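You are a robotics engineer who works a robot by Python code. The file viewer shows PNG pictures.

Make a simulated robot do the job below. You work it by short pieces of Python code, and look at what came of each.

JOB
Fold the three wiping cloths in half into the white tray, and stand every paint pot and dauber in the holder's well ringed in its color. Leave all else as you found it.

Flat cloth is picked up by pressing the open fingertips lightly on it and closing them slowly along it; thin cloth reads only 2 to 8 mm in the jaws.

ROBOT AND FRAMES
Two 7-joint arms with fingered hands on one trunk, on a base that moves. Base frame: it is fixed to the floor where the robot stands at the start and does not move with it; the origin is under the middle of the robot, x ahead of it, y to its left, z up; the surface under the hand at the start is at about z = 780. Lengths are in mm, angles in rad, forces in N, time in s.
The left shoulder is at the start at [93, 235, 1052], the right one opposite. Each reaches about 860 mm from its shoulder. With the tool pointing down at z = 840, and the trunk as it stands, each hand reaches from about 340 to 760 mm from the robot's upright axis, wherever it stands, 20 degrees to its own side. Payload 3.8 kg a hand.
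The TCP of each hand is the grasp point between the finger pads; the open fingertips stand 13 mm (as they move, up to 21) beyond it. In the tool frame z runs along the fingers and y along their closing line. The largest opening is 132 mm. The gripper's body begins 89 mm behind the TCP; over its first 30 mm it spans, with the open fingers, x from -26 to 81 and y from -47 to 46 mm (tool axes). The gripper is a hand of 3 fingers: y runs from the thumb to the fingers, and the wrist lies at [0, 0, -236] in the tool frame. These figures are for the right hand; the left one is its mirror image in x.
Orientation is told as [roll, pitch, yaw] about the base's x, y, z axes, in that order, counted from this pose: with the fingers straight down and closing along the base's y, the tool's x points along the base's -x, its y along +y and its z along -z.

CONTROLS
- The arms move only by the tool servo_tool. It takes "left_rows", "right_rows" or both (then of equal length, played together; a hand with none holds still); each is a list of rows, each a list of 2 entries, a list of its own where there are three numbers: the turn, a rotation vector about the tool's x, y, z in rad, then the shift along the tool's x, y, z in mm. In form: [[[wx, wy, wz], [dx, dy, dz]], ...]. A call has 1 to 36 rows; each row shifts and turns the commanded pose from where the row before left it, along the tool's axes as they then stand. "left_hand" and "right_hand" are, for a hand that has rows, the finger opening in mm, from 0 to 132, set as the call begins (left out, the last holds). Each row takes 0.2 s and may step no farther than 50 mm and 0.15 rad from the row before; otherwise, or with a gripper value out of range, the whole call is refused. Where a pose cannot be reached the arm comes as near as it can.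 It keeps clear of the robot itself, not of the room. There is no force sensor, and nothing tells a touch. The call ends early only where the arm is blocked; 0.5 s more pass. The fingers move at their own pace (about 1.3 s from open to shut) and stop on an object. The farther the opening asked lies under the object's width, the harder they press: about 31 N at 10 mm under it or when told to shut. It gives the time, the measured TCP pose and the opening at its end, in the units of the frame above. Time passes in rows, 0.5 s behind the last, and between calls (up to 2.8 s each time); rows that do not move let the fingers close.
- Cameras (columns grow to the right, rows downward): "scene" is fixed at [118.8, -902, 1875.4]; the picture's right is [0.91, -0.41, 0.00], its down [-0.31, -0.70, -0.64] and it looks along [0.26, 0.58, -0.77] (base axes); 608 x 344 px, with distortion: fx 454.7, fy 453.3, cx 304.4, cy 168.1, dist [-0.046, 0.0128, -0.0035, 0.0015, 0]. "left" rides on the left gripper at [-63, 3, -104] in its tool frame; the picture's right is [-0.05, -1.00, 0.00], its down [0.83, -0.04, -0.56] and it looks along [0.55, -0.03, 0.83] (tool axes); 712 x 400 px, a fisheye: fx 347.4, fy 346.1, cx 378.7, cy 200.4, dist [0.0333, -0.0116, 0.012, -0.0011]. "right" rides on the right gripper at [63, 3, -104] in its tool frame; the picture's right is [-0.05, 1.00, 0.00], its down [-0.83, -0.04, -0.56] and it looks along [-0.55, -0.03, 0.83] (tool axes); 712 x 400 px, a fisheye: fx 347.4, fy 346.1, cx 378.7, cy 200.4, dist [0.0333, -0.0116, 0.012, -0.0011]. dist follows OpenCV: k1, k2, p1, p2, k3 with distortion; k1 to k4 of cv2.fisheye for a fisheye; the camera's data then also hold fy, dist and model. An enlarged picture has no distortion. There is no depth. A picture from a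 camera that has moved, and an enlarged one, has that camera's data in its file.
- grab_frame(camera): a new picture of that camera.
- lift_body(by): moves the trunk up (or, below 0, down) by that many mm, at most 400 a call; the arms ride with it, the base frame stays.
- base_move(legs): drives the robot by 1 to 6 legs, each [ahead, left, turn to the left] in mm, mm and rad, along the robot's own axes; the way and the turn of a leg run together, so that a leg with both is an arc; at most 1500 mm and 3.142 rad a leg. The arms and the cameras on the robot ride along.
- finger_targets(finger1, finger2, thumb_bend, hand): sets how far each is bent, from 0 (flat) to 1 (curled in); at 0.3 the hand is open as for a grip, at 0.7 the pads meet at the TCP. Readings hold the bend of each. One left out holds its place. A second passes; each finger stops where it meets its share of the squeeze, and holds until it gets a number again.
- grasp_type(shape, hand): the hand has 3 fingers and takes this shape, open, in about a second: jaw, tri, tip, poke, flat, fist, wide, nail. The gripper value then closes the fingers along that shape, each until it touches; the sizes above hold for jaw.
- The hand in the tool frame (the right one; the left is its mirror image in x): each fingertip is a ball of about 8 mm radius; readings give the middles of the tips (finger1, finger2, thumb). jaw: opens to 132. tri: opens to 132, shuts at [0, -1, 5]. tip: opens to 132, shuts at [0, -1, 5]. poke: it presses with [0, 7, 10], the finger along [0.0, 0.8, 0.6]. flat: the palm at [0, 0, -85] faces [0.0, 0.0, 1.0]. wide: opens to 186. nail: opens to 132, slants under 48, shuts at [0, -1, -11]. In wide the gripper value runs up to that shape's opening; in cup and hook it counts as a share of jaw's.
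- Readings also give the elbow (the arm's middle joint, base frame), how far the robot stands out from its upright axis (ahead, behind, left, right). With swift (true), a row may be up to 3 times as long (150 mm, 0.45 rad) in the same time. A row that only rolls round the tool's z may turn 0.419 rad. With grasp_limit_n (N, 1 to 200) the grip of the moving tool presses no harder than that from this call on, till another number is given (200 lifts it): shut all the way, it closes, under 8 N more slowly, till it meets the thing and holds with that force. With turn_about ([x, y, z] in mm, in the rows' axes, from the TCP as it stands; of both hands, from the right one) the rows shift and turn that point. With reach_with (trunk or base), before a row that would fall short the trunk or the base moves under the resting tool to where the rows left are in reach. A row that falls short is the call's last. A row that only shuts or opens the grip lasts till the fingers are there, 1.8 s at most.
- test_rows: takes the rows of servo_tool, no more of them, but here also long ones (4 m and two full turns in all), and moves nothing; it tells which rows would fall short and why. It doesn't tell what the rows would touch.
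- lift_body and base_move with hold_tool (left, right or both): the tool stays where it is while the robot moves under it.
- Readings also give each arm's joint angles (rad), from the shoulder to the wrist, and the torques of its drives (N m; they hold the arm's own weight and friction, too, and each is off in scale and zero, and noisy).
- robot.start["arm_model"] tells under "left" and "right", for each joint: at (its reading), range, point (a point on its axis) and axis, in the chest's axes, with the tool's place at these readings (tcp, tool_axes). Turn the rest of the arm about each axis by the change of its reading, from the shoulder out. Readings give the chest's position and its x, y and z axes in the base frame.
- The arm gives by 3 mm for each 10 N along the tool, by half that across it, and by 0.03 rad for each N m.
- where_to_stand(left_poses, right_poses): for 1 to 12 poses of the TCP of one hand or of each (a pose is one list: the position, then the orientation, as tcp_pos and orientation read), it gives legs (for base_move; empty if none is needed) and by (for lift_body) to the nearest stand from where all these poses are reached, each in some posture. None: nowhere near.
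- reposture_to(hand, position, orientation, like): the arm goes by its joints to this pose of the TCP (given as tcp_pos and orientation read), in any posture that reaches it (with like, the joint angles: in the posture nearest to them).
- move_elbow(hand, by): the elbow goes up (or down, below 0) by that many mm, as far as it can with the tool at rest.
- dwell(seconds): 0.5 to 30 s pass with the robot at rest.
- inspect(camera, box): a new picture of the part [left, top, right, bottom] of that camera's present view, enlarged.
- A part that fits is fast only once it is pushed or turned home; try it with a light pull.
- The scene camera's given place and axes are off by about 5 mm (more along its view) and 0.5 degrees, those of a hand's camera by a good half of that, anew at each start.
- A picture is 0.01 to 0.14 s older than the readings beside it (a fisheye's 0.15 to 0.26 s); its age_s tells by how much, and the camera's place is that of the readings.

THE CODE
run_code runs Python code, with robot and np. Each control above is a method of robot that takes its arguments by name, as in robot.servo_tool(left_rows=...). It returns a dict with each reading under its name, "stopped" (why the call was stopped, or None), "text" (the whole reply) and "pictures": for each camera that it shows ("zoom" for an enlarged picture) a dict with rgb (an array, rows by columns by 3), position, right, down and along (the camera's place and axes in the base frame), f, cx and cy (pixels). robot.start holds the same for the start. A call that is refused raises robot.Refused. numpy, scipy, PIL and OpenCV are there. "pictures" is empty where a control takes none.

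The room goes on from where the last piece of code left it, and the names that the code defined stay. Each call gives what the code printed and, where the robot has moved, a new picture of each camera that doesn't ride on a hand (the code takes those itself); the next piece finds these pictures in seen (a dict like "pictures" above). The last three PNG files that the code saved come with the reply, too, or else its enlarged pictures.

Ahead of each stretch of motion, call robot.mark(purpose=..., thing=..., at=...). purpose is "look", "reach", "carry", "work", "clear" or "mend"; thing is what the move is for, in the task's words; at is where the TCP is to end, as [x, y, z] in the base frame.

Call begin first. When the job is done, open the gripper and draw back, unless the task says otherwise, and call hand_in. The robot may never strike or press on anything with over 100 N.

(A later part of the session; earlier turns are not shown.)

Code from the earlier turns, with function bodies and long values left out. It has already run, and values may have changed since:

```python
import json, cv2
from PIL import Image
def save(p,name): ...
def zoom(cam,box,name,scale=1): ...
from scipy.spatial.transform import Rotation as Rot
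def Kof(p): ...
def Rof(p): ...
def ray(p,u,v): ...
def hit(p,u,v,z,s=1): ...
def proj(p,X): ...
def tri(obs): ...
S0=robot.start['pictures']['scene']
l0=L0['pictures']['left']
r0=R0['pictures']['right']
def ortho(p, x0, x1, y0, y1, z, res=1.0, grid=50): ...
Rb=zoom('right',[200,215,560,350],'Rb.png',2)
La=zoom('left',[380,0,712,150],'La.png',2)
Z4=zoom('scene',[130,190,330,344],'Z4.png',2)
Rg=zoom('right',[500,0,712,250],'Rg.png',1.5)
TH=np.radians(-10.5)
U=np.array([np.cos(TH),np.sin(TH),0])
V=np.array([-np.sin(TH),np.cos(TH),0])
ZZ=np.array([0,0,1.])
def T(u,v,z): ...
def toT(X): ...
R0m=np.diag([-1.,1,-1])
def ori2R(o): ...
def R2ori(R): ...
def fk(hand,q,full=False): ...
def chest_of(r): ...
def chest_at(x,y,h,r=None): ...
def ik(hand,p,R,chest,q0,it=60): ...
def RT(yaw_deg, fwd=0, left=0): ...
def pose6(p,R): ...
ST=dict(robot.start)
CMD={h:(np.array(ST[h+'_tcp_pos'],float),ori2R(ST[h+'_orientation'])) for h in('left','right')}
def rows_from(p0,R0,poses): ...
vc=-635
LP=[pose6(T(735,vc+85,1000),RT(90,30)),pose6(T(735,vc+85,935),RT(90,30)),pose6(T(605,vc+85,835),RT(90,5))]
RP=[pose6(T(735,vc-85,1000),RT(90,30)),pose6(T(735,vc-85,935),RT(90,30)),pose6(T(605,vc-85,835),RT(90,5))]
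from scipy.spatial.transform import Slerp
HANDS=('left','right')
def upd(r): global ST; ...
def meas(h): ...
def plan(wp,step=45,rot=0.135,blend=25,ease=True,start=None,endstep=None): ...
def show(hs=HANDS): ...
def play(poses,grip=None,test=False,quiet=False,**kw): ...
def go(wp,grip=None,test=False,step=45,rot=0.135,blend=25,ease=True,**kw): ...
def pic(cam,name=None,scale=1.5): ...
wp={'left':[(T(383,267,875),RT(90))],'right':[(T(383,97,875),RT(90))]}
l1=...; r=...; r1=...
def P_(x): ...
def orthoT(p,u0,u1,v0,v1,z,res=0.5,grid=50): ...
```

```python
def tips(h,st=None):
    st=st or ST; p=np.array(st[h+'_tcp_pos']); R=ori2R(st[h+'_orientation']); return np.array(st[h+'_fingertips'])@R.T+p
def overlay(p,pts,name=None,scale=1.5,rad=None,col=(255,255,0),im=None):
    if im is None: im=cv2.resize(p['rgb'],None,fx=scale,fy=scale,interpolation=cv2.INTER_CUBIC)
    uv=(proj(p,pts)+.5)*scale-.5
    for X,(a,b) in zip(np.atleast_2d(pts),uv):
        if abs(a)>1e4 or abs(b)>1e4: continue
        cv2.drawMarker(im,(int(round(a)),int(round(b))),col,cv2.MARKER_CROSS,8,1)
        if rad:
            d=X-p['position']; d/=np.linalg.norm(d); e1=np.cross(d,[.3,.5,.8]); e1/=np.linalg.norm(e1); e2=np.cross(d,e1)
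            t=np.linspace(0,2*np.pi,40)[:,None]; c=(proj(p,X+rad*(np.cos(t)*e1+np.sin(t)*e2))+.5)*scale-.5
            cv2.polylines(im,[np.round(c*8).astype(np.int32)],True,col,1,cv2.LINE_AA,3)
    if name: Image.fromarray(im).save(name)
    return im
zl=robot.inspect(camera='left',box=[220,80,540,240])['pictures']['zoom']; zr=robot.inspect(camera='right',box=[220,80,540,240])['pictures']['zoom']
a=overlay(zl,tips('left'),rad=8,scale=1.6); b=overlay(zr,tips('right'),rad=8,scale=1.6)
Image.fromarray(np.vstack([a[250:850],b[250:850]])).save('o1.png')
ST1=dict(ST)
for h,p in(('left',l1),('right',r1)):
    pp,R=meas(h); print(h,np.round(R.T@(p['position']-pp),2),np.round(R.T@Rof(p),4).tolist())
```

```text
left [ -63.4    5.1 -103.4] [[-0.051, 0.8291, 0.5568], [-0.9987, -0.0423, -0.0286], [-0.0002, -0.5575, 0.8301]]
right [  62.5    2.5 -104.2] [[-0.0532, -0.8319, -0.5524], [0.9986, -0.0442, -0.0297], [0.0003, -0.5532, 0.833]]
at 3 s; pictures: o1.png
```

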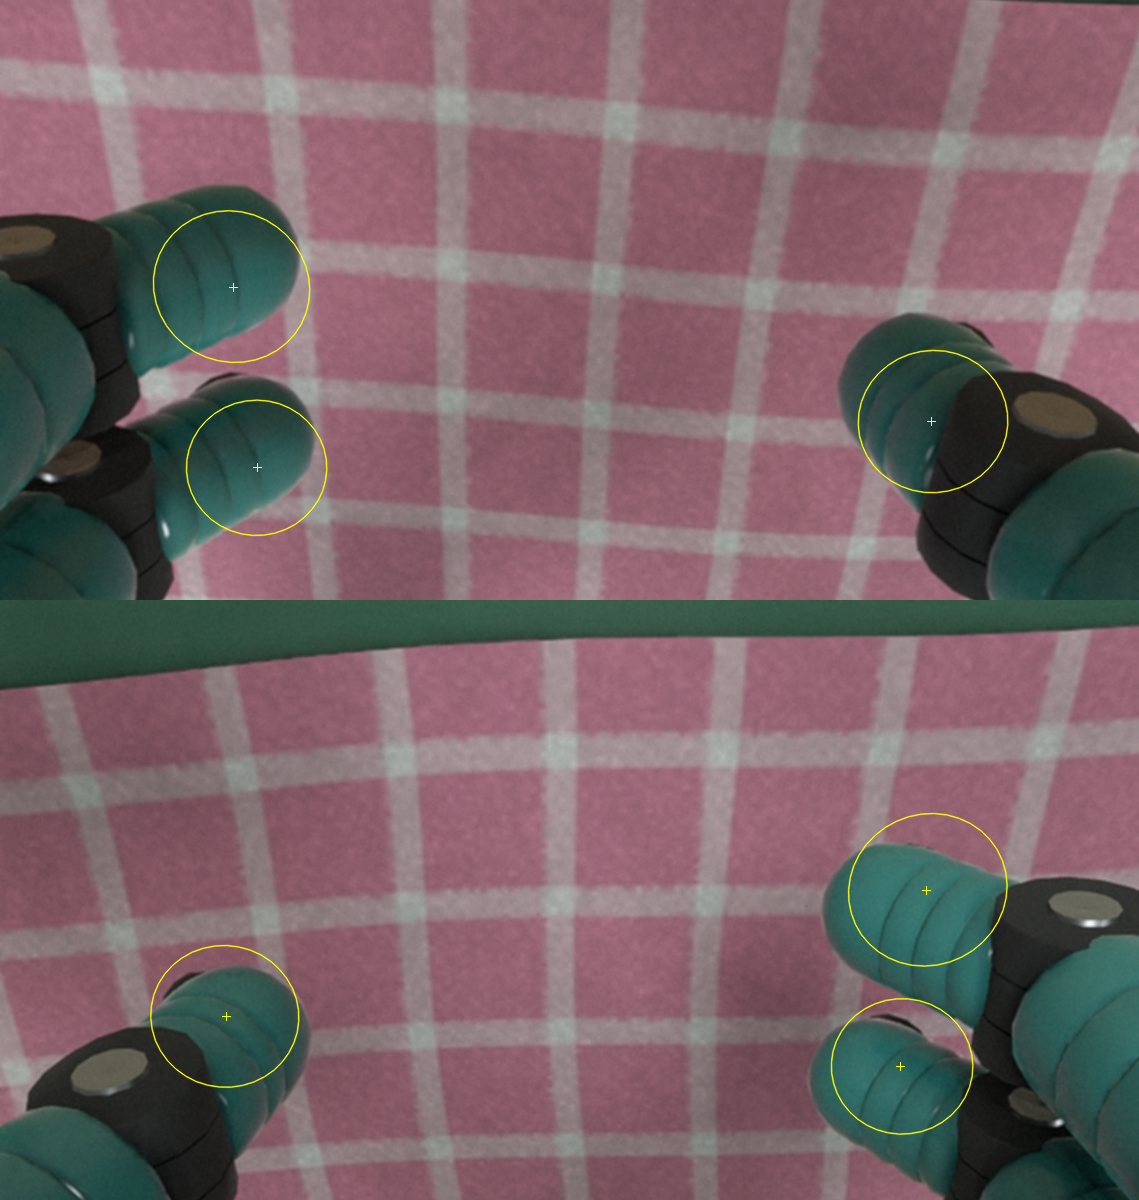

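```python
LOG=[]   # every hand picture with the readings beside it
def snap(tag,hs=HANDS,scale=1.5):
    out={}
    for h in hs:
        p=pic(h,f'{h[0]}_{tag}.png',scale); p['hand']=h; p['st']=dict(ST); p['tag']=tag; LOG.append(p); out[h]=p
    return out
for p,h,st in((l0,'left',robot.start),(r0,'right',robot.start),(l1,'left',ST1),(r1,'right',ST1)):
    p['hand']=h;p['st']=dict(st);LOG.append(p)
r=go({'left':[(T(386,267,818),RT(90))],'right':[(T(383,107,818),RT(90))]})
s2=snap('2'); l2,r2=s2['left'],s2['right']
def gray(im): 
    g=cv2.cvtColor(im,cv2.COLOR_RGB2GRAY).astype(np.float32); return g-cv2.GaussianBlur(g,(0,0),12)
def fingermask(im):
    hsv=cv2.cvtColor(im,cv2.COLOR_RGB2HSV); m=((hsv[...,0]>75)&(hsv[...,0]<110)&(hsv[...,1]>60))|(hsv[...,2]<75)
    return cv2.dilate(m.astype(np.uint8),np.ones((15,15),np.uint8))>0
def planez(pa,pb,u0,u1,v0,v1,zs):
    res=[]
    for z in zs:
        A=orthoT(pa,u0,u1,v0,v1,z,0.5,0);B=orthoT(pb,u0,u1,v0,v1,z,0.5,0)
        m=~(fingermask(A)|fingermask(B)); a=gray(A);b=gray(B)
        try:
            Wm=np.eye(2,3,dtype=np.float32)
            cc,Wm=cv2.findTransformECC(a,b,Wm,cv2.MOTION_AFFINE,(3,60,1e-5),m.astype(np.uint8),5)
            ctr=np.array([a.shape[1]/2,a.shape[0]/2,1]); sh=(Wm@ctr-ctr[:2])*0.5
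            res.append((z,round(float(np.corrcoef(a[m],b[m])[0,1]),3),round(cc,3),round(float(Wm[0,0]),4),round(float(Wm[1,1]),4),np.round(sh,1).tolist()))
        except Exception as e: res.append((z,'fail'))
    return res
for x in planez(l1,l2,290,480,200,300,range(772,792,3)): print('L',x)
for x in planez(r1,r2,290,480,80,180,range(772,792,3)): print('R',x)
```

```text
left uvz [386.  267.1 817.7] err [-0.   0.1 -0.3] rot err [0.002, -0.0, -0.002] w 59.5 q [1.73, 1.3, -1.13, 2.18, -1.55, 1.55, 1.1] elb [ 226.3  519.  1060.2]
right uvz [382.8 107.2 817.5] err [-0.2  0.2 -0.5] rot err [0.001, -0.003, -0.004] w 59.8 q [1.94, 0.59, -1.22, 1.92, 1.52, -1.65, -1.22] elb [ 455.9 -181.9 1032.9]
clock 4.0 chest [46.4, -0.2, 1049.9] base [3.5, 1.0, -0.001] stopped None
L (772, 0.838, 0.935, 1.0137, 1.0114, [-0.6, -0.8])
L (775, 0.811, 0.934, 1.0071, 1.0058, [-1.0, -0.8])
L (778, 0.745, 0.928, 0.9999, 0.999, [-1.4, -0.8])
L (781, 0.657, 0.925, 0.995, 0.9934, [-1.9, -0.8])
L (784, 0.586, 0.925, 0.9892, 0.9881, [-2.4, -0.8])
L (787, 0.508, 0.923, 0.9826, 0.9822, [-2.9, -0.8])
L (790, 0.437, 0.921, 0.9763, 0.9768, [-3.4, -0.8])
R (772, 0.942, 0.968, 1.0024, 0.9981, [0.0, 0.2])
R (775, 0.922, 0.968, 0.9968, 0.993, [0.4, 0.2])
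R (778, 0.876, 0.967, 0.9911, 0.9875, [0.7, 0.3])
R (781, 0.817, 0.968, 0.9851, 0.9811, [1.1, 0.3])
R (784, 0.738, 0.963, 0.9822, 0.9747, [1.4, 0.3])
R (787, 0.661, 0.961, 0.9781, 0.9682, [1.8, 0.3])
R (790, 0.541, 0.967, 0.9685, 0.9615, [2.3, 0.4])
at 4 s; pictures: scene, l_2.png, r_2.png
```

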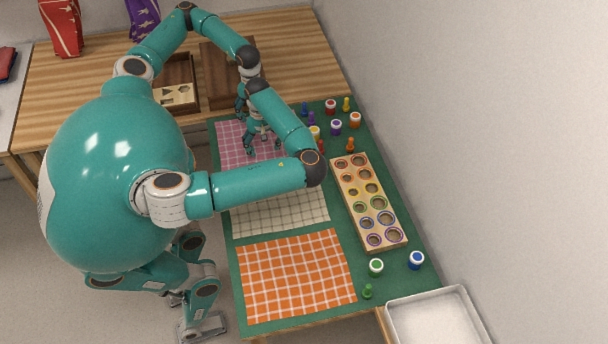

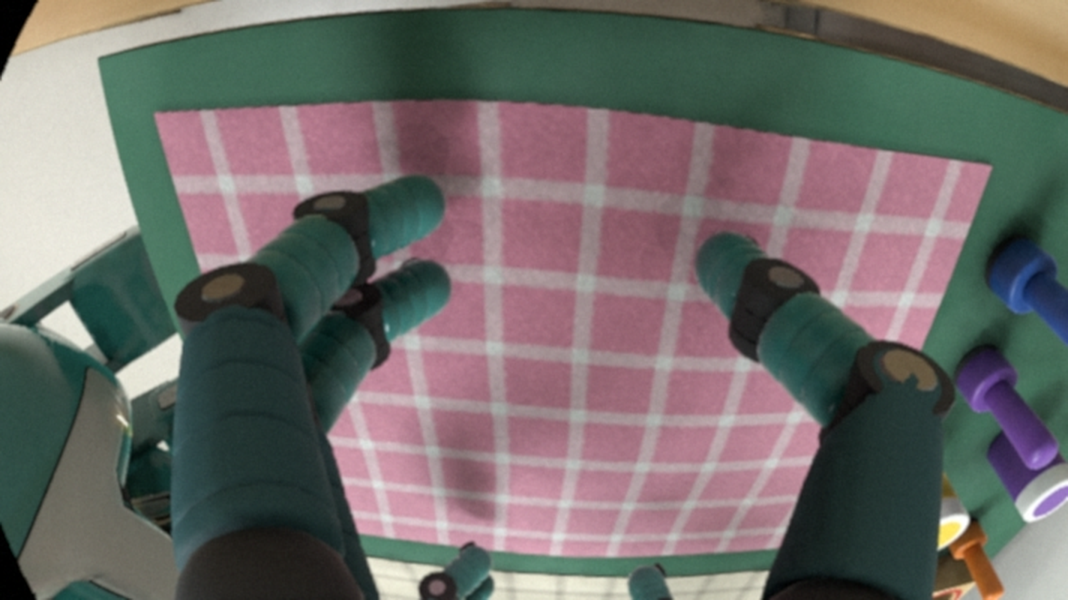

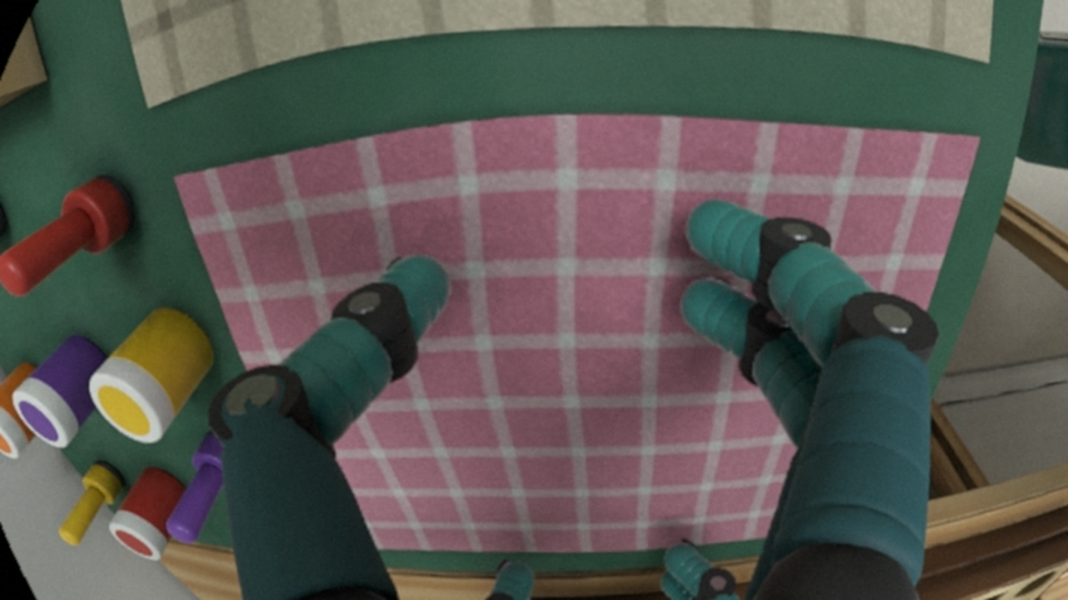

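```python
def force(h,st0,st1):
    c,C=chest_of(st1); pp,RR,P,A=fk(h,st1[h+'_joint angles'],True)
    J=np.cross(A,pp-P)/1000
    dt=np.array(st1[h+'_joint torques'])-np.array(st0[h+'_joint torques'])
    F=np.linalg.lstsq(J,-dt,rcond=None)[0]; return toT(C@F),np.round(dt,2).tolist()
ST2=dict(ST)
r=go({'left':[(T(386.5,269,790),RT(90))],'right':[(T(382.5,109,785),RT(90))]},step=12)
for h in HANDS: print(h,force(h,ST2,ST),ST[h+'_fingertips'],ST[h+'_bend'])
s3=snap('3')
```

```text
left uvz [386.5 268.8 796.3] err [-0.  -0.2  6.3] rot err [0.005, 0.001, -0.002] w 60.0 q [1.68, 1.29, -1.15, 2.17, -1.6, 1.52, 1.09] elb [ 226.2  518.9 1048.9]
right uvz [381.3 108.8 793.9] err [-1.2 -0.2  8.9] rot err [0.007, 0.009, 0.0] w 59.5 q [1.89, 0.58, -1.25, 1.9, 1.48, -1.61, -1.24] elb [ 454.9 -182.1 1017. ]
clock 5.3 chest [44.7, -0.9, 1050.1] base [3.5, 0.9, -0.001] stopped None
left (array([-0.6,  2. , 13.8]), [-4.64, -1.91, -3.4, 0.06, 0.13, -0.53, 0.02]) [[-12.3, 37.6, 4.9], [11.9, 37.9, 5.5], [-0.2, -39.5, 3.2]] [0.52, 0.52, 0.52]
right (array([-1.1, -6.2, 22.4]), [-6.55, -2.29, -5.79, -1.28, -0.97, 1.04, 0.03]) [[11.9, 36.9, 3.9], [-12.3, 36.9, 3.0], [0.0, -39.2, 3.4]] [0.53, 0.53, 0.52]
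at 5 s; pictures: scene, l_3.png, r_3.png
```

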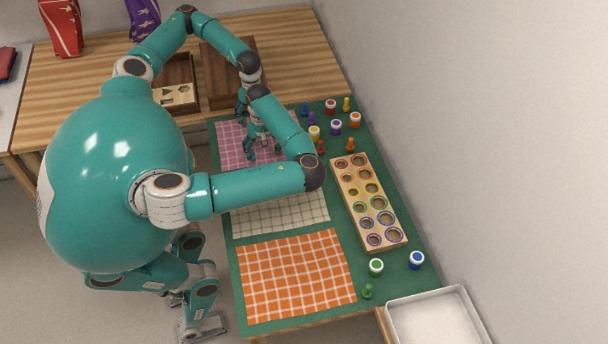

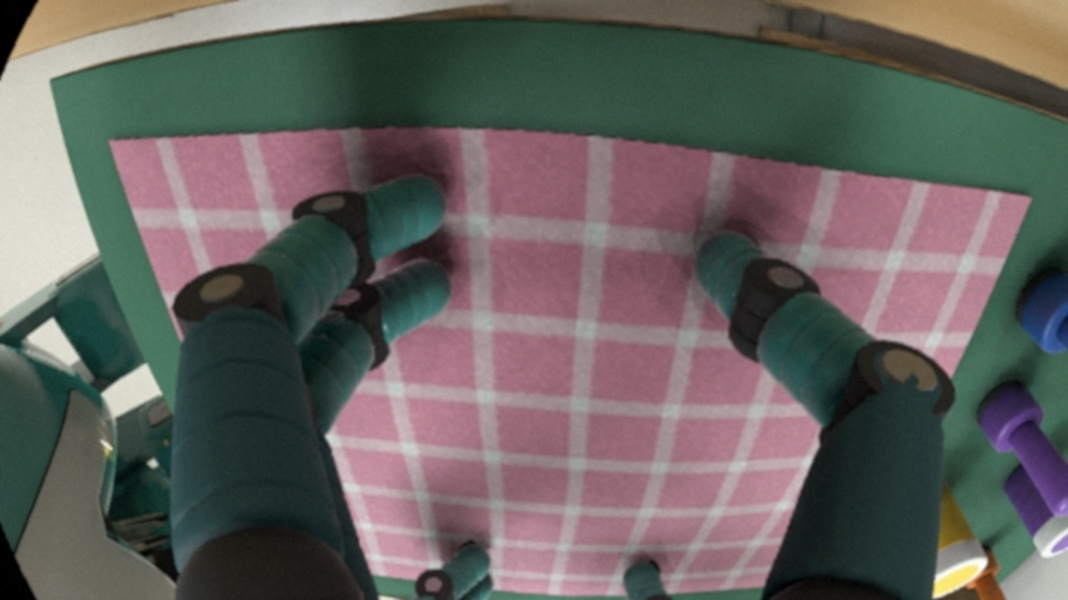

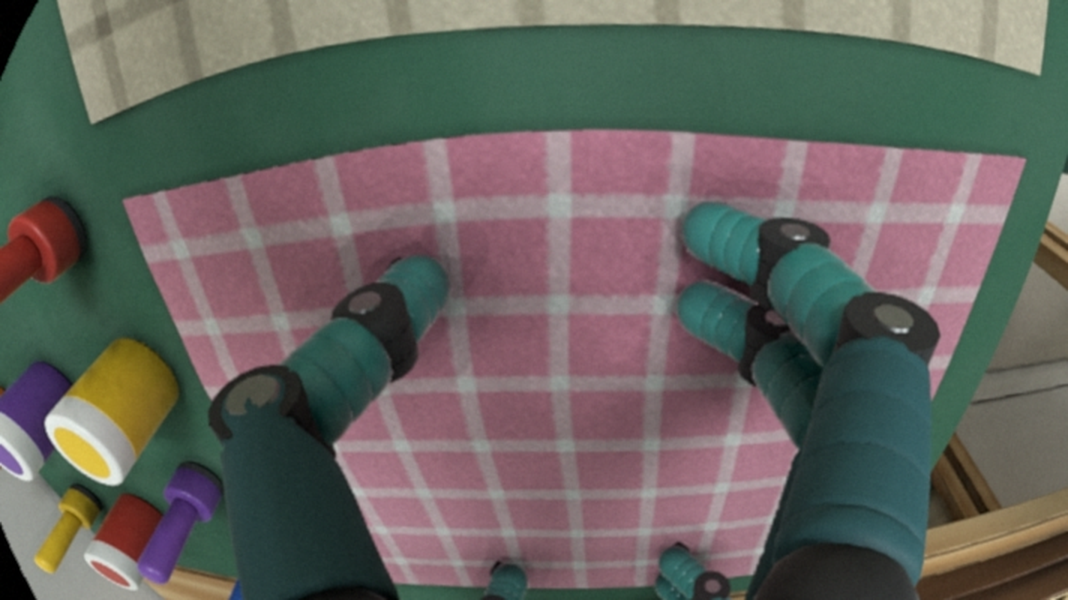

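```python
robot.mark(purpose='work',thing='pink wiping cloth',at=T(382.5,109,794).tolist())
r=go({'left':[(T(386.5,269,794.3),RT(90))],'right':[(T(382.5,109,792.5),RT(90))]},step=12,ease=False)
for h in HANDS: print(h,force(h,ST2,ST),ST[h+'_fingertips'],ST[h+'_bend'])
```

```text
left uvz [386.7 268.9 796.5] err [ 0.2 -0.1  2.2] rot err [0.003, 0.001, -0.002] w 59.8 q [1.69, 1.29, -1.15, 2.18, -1.6, 1.52, 1.09] elb [ 226.2  520.  1049.1]
right uvz [383.1 108.6 795. ] err [ 0.6 -0.4  2.5] rot err [0.005, 0.008, 0.001] w 60.3 q [1.9, 0.58, -1.24, 1.9, 1.48, -1.62, -1.24] elb [ 454.9 -181.9 1017.9]
clock 6.1 chest [46.0, -0.1, 1049.6] base [3.5, 1.0, -0.001] stopped None
left (array([-0.5,  0.6,  6.7]), [-2.41, -0.82, -1.41, -0.05, -0.08, -0.08, 0.03]) [[-12.3, 37.6, 4.9], [11.9, 37.9, 5.5], [-0.2, -39.5, 3.2]] [0.52, 0.52, 0.52]
right (array([ 1. , -2.9,  9.3]), [-2.73, -1.91, -2.53, -0.35, -0.11, 0.23, 0.0]) [[11.8, 36.9, 5.9], [-12.8, 37.8, 6.2], [0.0, -39.4, 4.8]] [0.52, 0.52, 0.52]
at 6 s; pictures: scene
```

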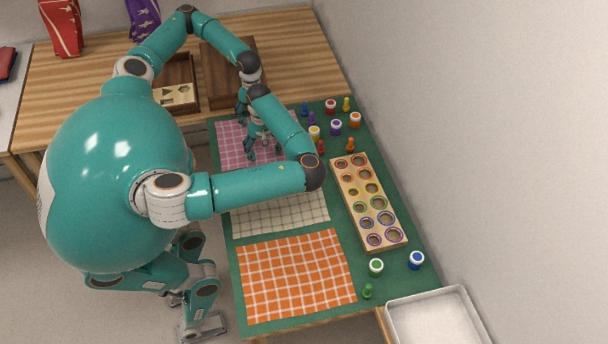

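```python
def hold(n,grip,hs=None,**kw):
    hs=hs or list(grip)
    return play({h:[CMD[h]]*n for h in hs},grip,**kw)
r=hold(1,{'left':0,'right':0},grasp_limit_n=7.5)
for h in HANDS: print(h,force(h,ST2,ST),ST[h+'_fingertips'],ST[h+'_bend'])
s4=snap('4')
```

```text
left uvz [386.1 268.6 796.9] err [-0.4 -0.4  2.6] rot err [0.002, -0.002, -0.004] w 46.1 q [1.69, 1.29, -1.15, 2.18, -1.6, 1.52, 1.1] elb [ 225.1  519.6 1048.9]
right uvz [379.9 109.1 795. ] err [-2.6  0.1  2.5] rot err [0.004, 0.011, 0.005] w 41.9 q [1.9, 0.58, -1.24, 1.9, 1.48, -1.62, -1.24] elb [ 454.7 -181.1 1017.9]
clock 7.2 chest [45.5, -0.2, 1049.7] base [3.5, 1.0, -0.001] stopped None
left (array([0. , 0. , 6.9]), [-2.71, -0.48, -1.66, 0.07, -0.05, -0.11, 0.02]) [[-12.3, 36.1, 4.6], [11.6, 34.5, 6.2], [0.4, -30.4, 5.0]] [0.53, 0.54, 0.58]
right (array([-3.6, -3.6,  8.3]), [-1.4, -0.27, -2.08, -1.46, -1.43, 0.03, 0.05]) [[12.1, 33.1, 6.3], [-12.1, 33.4, 5.6], [0.1, -26.3, 4.4]] [0.54, 0.54, 0.6]
at 8 s; pictures: scene, l_4.png, r_4.png
```

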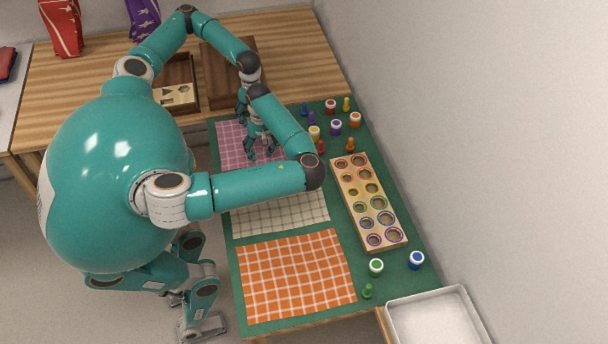

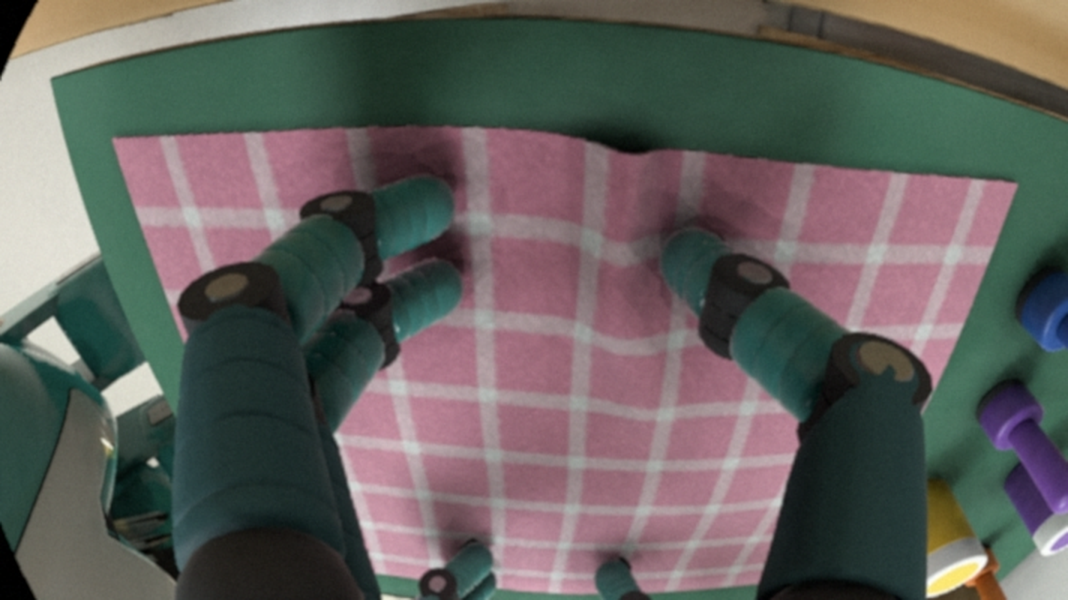

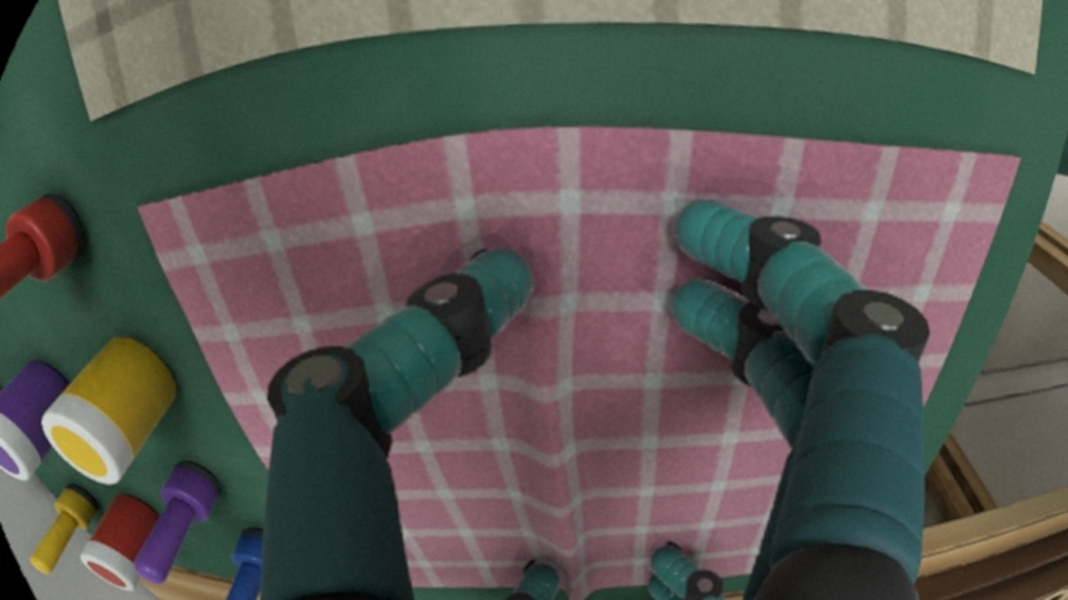

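```python
r=robot.grab_frame(camera='right'); print(r['text'])
zl=robot.inspect(camera='left',box=[220,80,540,240])['pictures']['zoom']; zr=robot.inspect(camera='right',box=[220,80,540,240])['pictures']['zoom']
Image.fromarray(np.hstack([zl['rgb'],zr['rgb']])).save('o1.png')
```

```text
taken
at 10 s; pictures: o1.png
```

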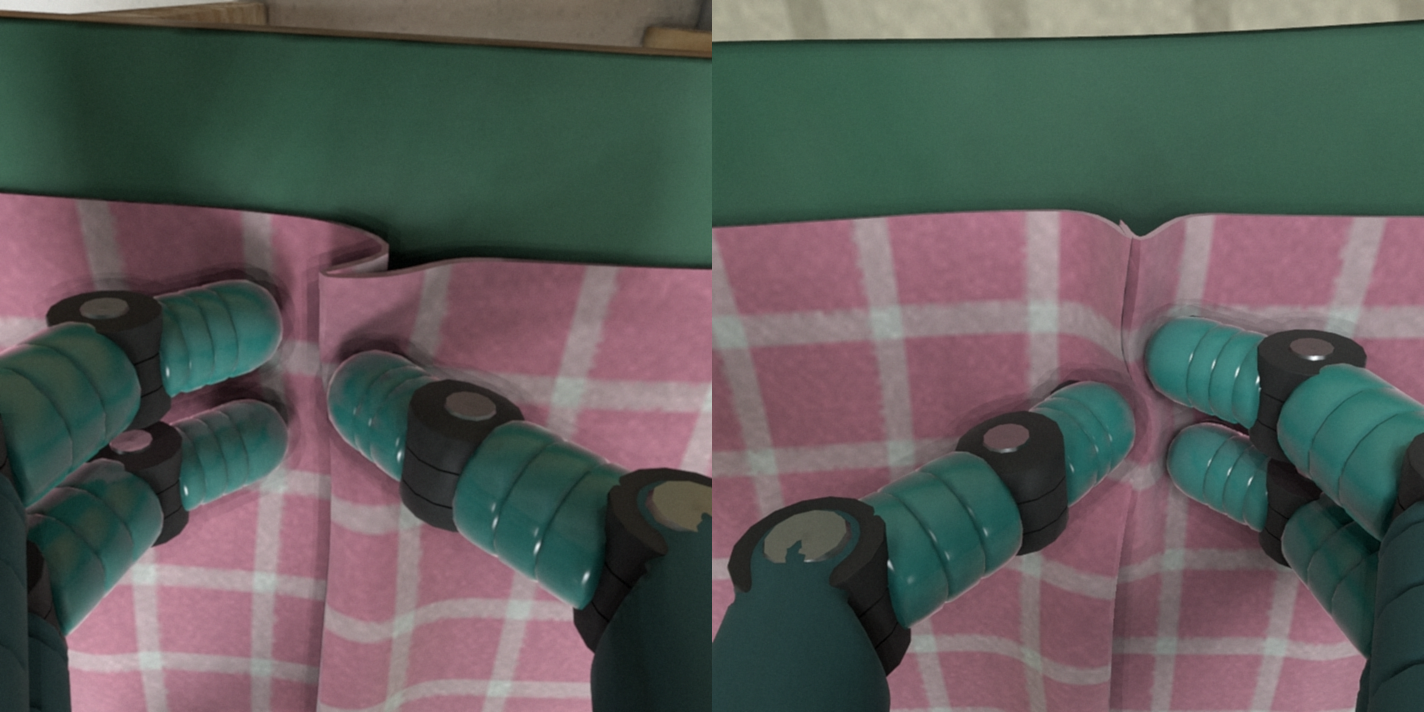

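```python
r=hold(1,{'left':0,'right':0},grasp_limit_n=200)
for h in HANDS: print(h,force(h,ST2,ST),ST[h+'_fingertips'],ST[h+'_bend'])
def closeups(name='o1.png',box=[220,80,540,240]):
    zl=robot.inspect(camera='left',box=box)['pictures']['zoom']; zr=robot.inspect(camera='right',box=box)['pictures']['zoom']
    Image.fromarray(np.hstack([zl['rgb'],zr['rgb']])).save(name); return zl,zr
s5=snap('5'); closeups();
```

```text
left uvz [385.9 268.7 795.1] err [-0.6 -0.3  0.8] rot err [0.002, -0.0, -0.002] w 4.2 q [1.68, 1.29, -1.15, 2.18, -1.61, 1.52, 1.1] elb [ 225.1  519.6 1048.9]
right uvz [382.7 110.4 794.7] err [0.2 1.4 2.2] rot err [0.005, 0.001, 0.0] w 6.1 q [1.9, 0.58, -1.25, 1.9, 1.47, -1.62, -1.23] elb [ 454.7 -181.1 1017.9]
clock 10.9 chest [46.1, 0.1, 1049.7] base [3.6, 1.0, -0.001] stopped None
left (array([-0.1, -0.4,  1.9]), [-0.73, 0.06, -0.53, -0.02, -0.15, 0.01, 0.0]) [[-11.1, 7.6, 0.5], [13.0, 10.1, 1.9], [-0.3, 7.9, -3.5]] [0.71, 0.7, 0.75]
right (array([ 1.7, -0.3,  7.4]), [-2.33, -1.55, -2.71, -0.17, 0.44, -0.35, -0.07]) [[12.4, 14.8, 2.8], [-11.5, 21.0, 4.1], [0.2, 10.3, -3.2]] [0.66, 0.63, 0.92]
at 11 s; pictures: scene, l_5.png, r_5.png, o1.png
```

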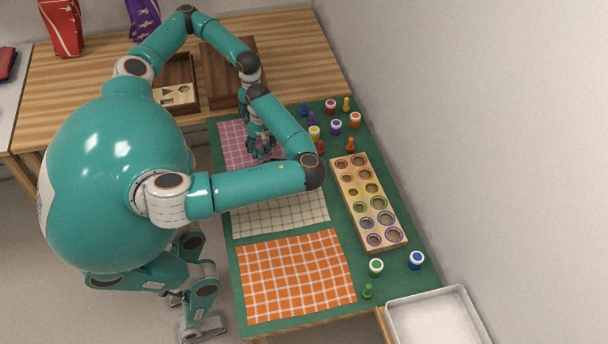

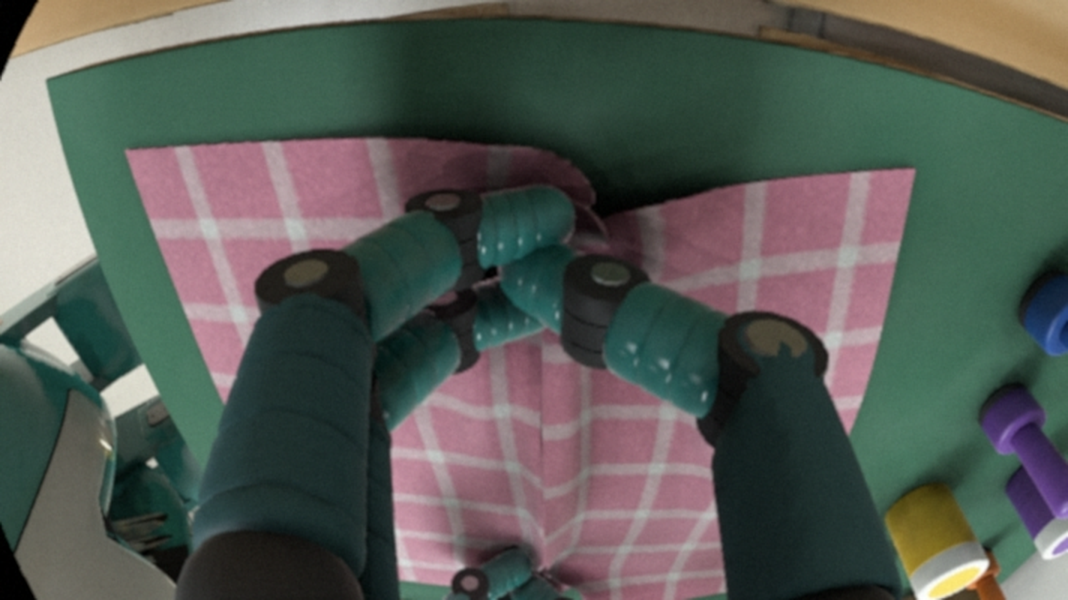

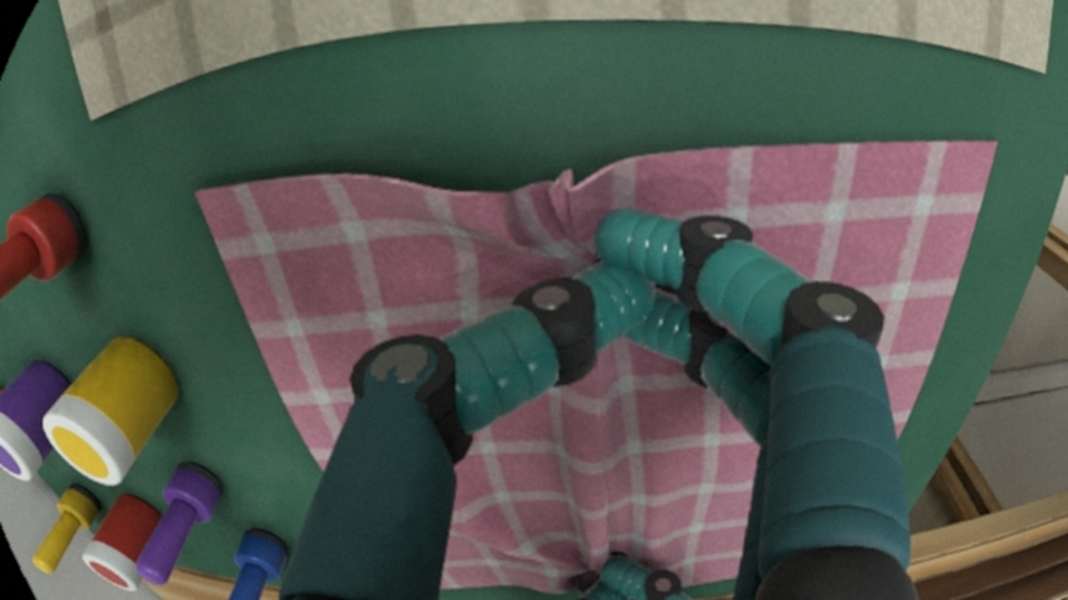

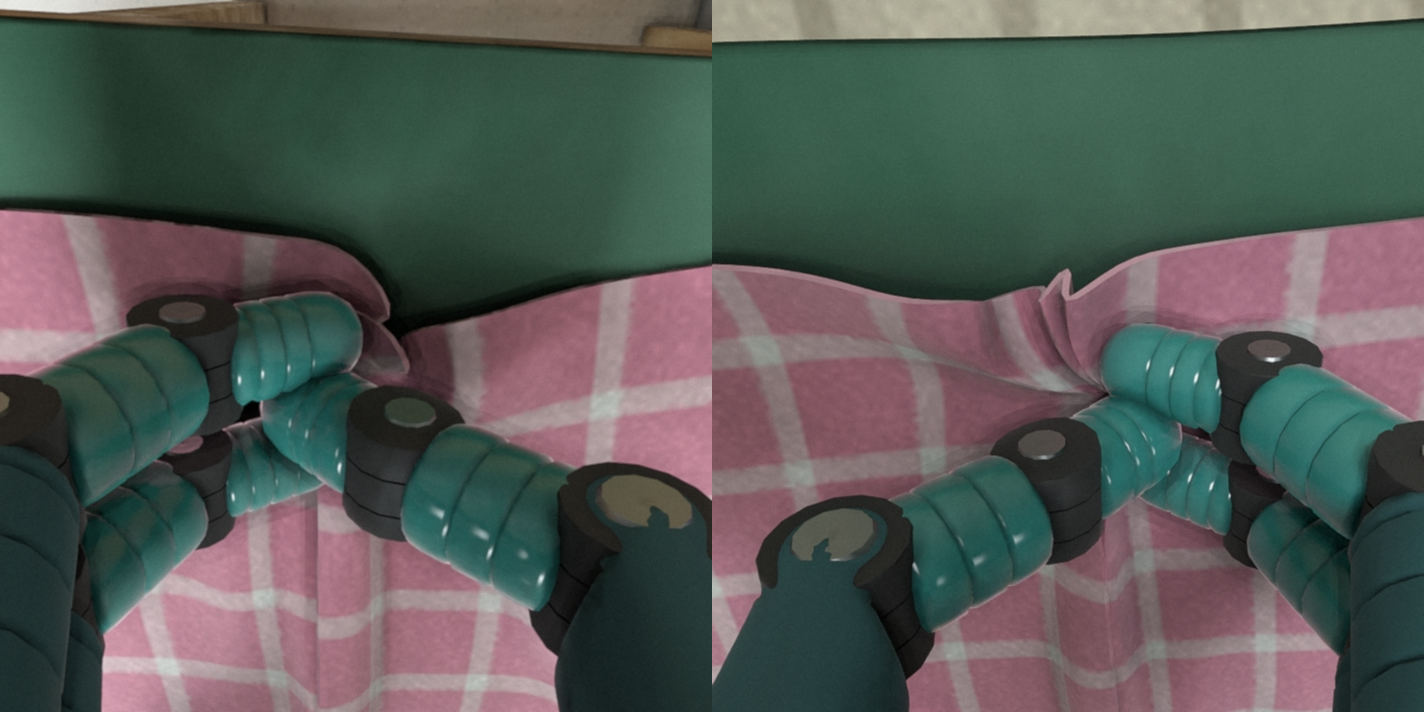

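```python
robot.mark(purpose='work',thing='pink wiping cloth',at=T(383,109,1010).tolist())
r=go({'left':[(T(386.5,269,850),RT(90))],'right':[(T(382.5,109,848),RT(90))]},step=18)
for h in HANDS: print(h,ST[h+'_fingertips'],ST[h+'_bend'])
s6=snap('6'); Z5=zoom('scene',[205,85,305,185],'Z5.png',2)
```

```text
left uvz [386.2 269.1 850.6] err [-0.3  0.1  0.6] rot err [0.002, -0.002, -0.002] w 0.0 q [1.77, 1.32, -1.07, 2.18, -1.47, 1.61, 1.09] elb [ 224.2  519.5 1073. ]
right uvz [382.5 109.1 848. ] err [0.  0.1 0. ] rot err [0.0, 0.0, -0.001] w 3.0 q [1.98, 0.6, -1.17, 1.91, 1.58, -1.7, -1.22] elb [ 456.2 -179.  1047.2]
clock 12.5 chest [46.5, 0.1, 1049.6] base [3.5, 1.0, -0.001] stopped None
left [[-11.8, 6.7, 1.6], [11.3, 10.2, 2.7], [-0.4, 8.4, -0.9]] [0.71, 0.7, 0.7]
right [[12.1, 6.8, 0.6], [-12.4, 17.0, 4.3], [0.0, 12.4, -2.8]] [0.72, 0.65, 0.96]
at 13 s; pictures: scene, l_6.png, r_6.png, Z5.png
```

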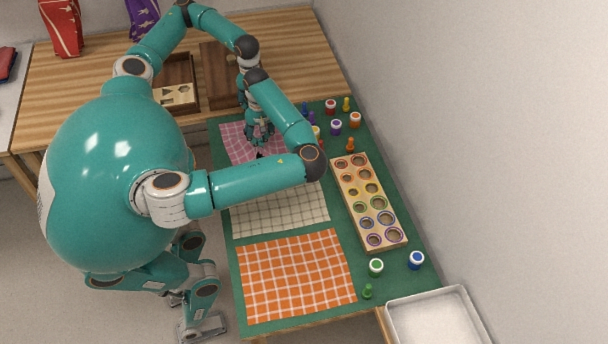

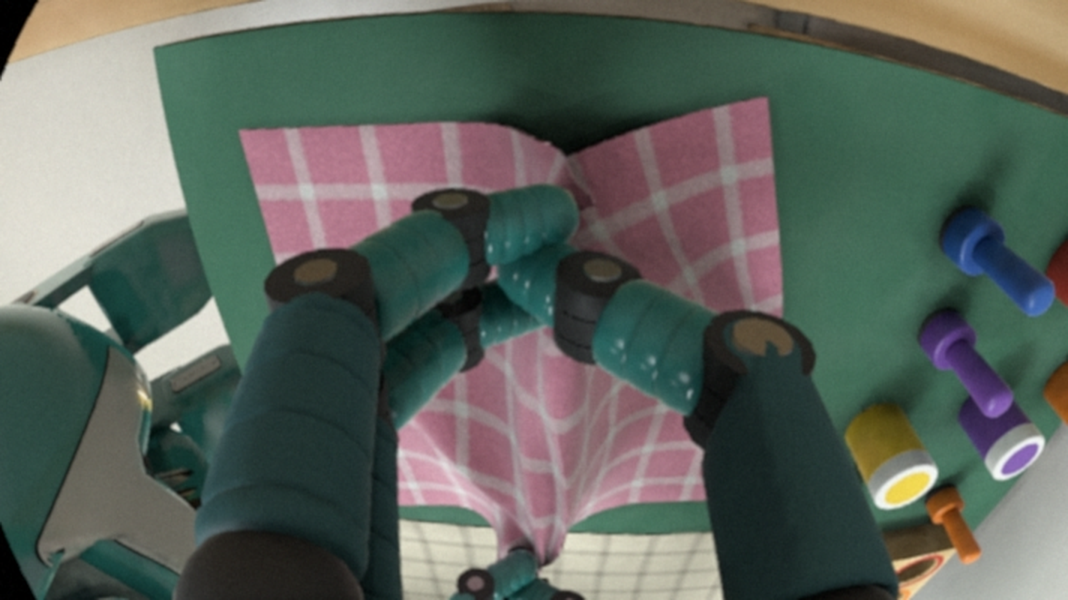

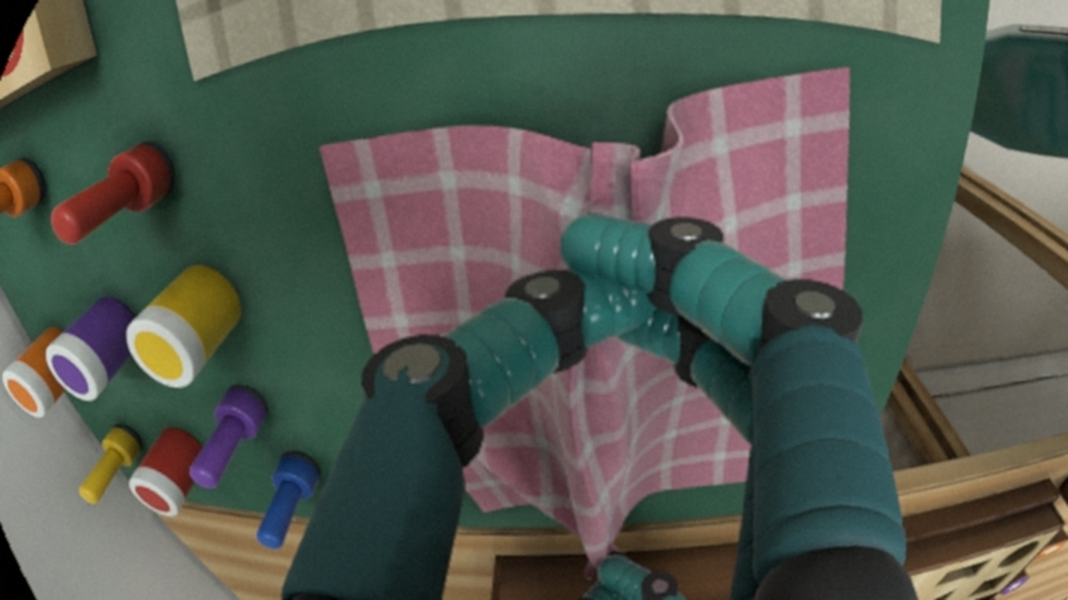

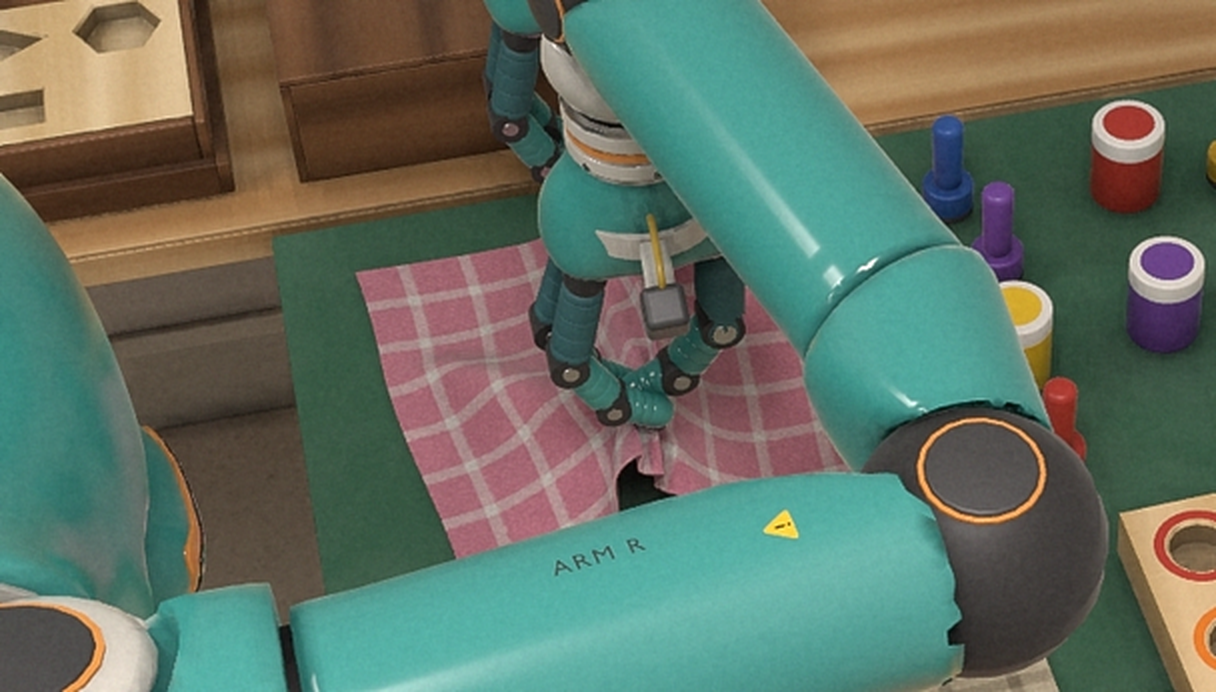

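```python
l6,r6=s6['left'],s6['right']
cl=[toT(hit(l6,*uv,779,1.5)) for uv in [(240,130),(768,97)]]; cr=[toT(hit(r6,*uv,775,1.5)) for uv in [(850,68),(320,146)]]
print(cl,cr)
for h,cs in(('left',cl),('right',cr)):
    t=toT(tips(h)); print(h,t); pin=t.mean(0)-[0,0,7]
    print([round(float(np.linalg.norm(c-pin)),1) for c in cs])
zl=robot.inspect(camera='left',box=[150,60,550,400])['pictures']['zoom']; zr=robot.inspect(camera='right',box=[190,40,590,400])['pictures']['zoom']
Image.fromarray(np.hstack([zl['rgb'],zr['rgb']])).save('o1.png')
closeups('o2.png',[300,290,460,400]);
```

```text
[array([258.9, 287.5, 779. ]), array([452.2, 303.7, 779. ])] [array([280.9,  69.6, 775. ]), array([474.7,  90.3, 775. ])]
left [[379.6 280.9 849. ]
 [376.  257.8 847.9]
 [377.8 269.5 851.5]]
[136.0, 103.6]
right [[375.7  97.  847.4]
 [365.5 121.5 843.7]
 [370.1 109.1 850.8]]
[117.7, 124.5]
at 13 s; pictures: o1.png, o2.png
```

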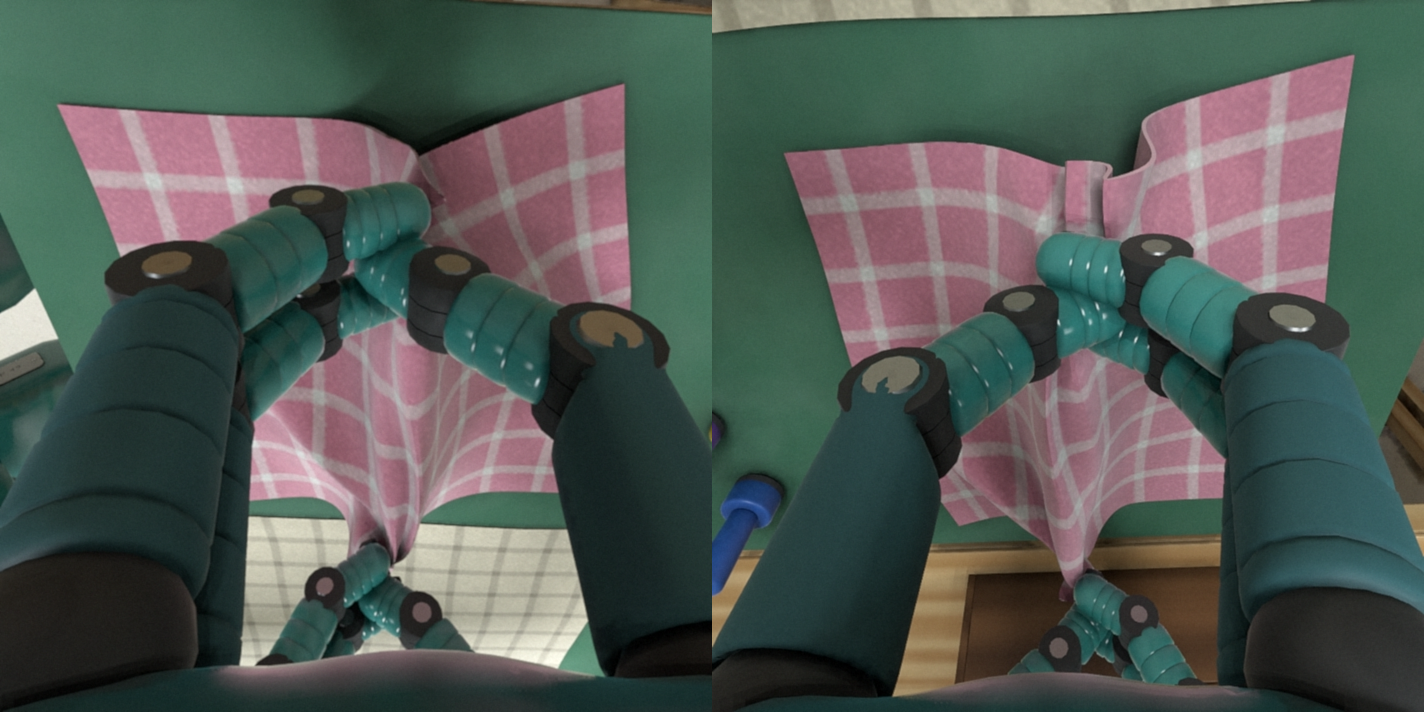

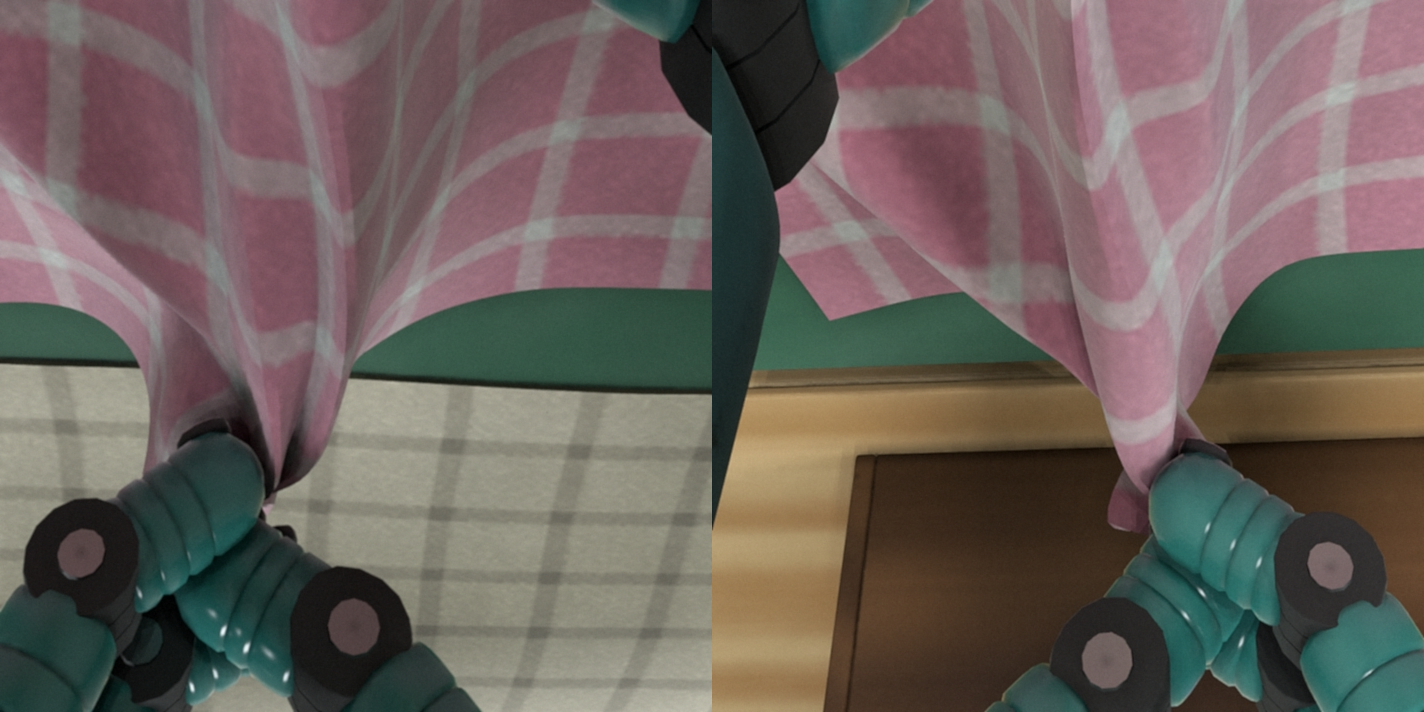

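```python
robot.mark(purpose='mend',thing='pink wiping cloth',at=T(365,109,803).tolist())
r=go({'left':[(T(362,269,805),RT(90))],'right':[(T(365,109,803),RT(90))]},step=20)
robot.mark(purpose='reach',thing='pink wiping cloth',at=T(445,112,793).tolist())
P=plan({'left':[(T(362,269,832),RT(90)),(T(425,270,836),RT(90))],'right':[(T(365,109,830),RT(90)),(T(440,112,834),RT(90))]},step=25,blend=15)
P={h:[CMD[h]]*2+P[h] for h in P}
r=play(P,{'left':26,'right':26})
for h in HANDS: print(h,ST[h+'_fingertips'],ST[h+'_bend'])
s7=snap('7')
Image.fromarray(np.hstack([orthoT(s7['left'],220,560,20,340,779),orthoT(s7['right'],220,560,20,340,775)])).save('o1.png')
```

```text
left uvz [362.  268.9 805.2] err [-0.  -0.1  0.2] rot err [0.002, -0.0, -0.002] w 0.0 q [1.7, 1.35, -1.14, 2.28, -1.58, 1.52, 1.15] elb [ 213.4  527.7 1059. ]
right uvz [364.8 108.9 802.3] err [-0.2 -0.1 -0.7] rot err [0.0, 0.002, -0.001] w 2.2 q [1.92, 0.57, -1.24, 1.95, 1.49, -1.63, -1.17] elb [ 454.6 -176.  1023.1]
clock 14.2 chest [46.6, 0.1, 1049.1] base [3.5, 1.0, -0.001] stopped None
left uvz [424.8 270.1 835.5] err [-0.2  0.1 -0.5] rot err [0.002, -0.0, -0.004] w 25.8 q [1.78, 1.25, -1.11, 2.03, -1.52, 1.6, 1.01] elb [ 242.5  506.8 1062.1]
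right uvz [439.8 111.8 833.7] err [-0.2 -0.2 -0.3] rot err [0.002, -0.002, -0.001] w 26.7 q [1.96, 0.61, -1.19, 1.74, 1.54, -1.67, -1.41] elb [ 457.6 -185.7 1042. ]
clock 17.0 chest [46.6, 0.1, 1049.1] base [3.5, 1.0, -0.001] stopped None
left [[-12.1, 20.3, 4.8], [11.9, 21.2, 5.4], [0.1, -21.3, 4.1]] [0.62, 0.62, 0.62]
right [[10.9, 20.7, 4.4], [-11.6, 20.7, 5.7], [-0.6, -21.6, 4.2]] [0.62, 0.62, 0.62]
at 17 s; pictures: scene, l_7.png, r_7.png, o1.png
```

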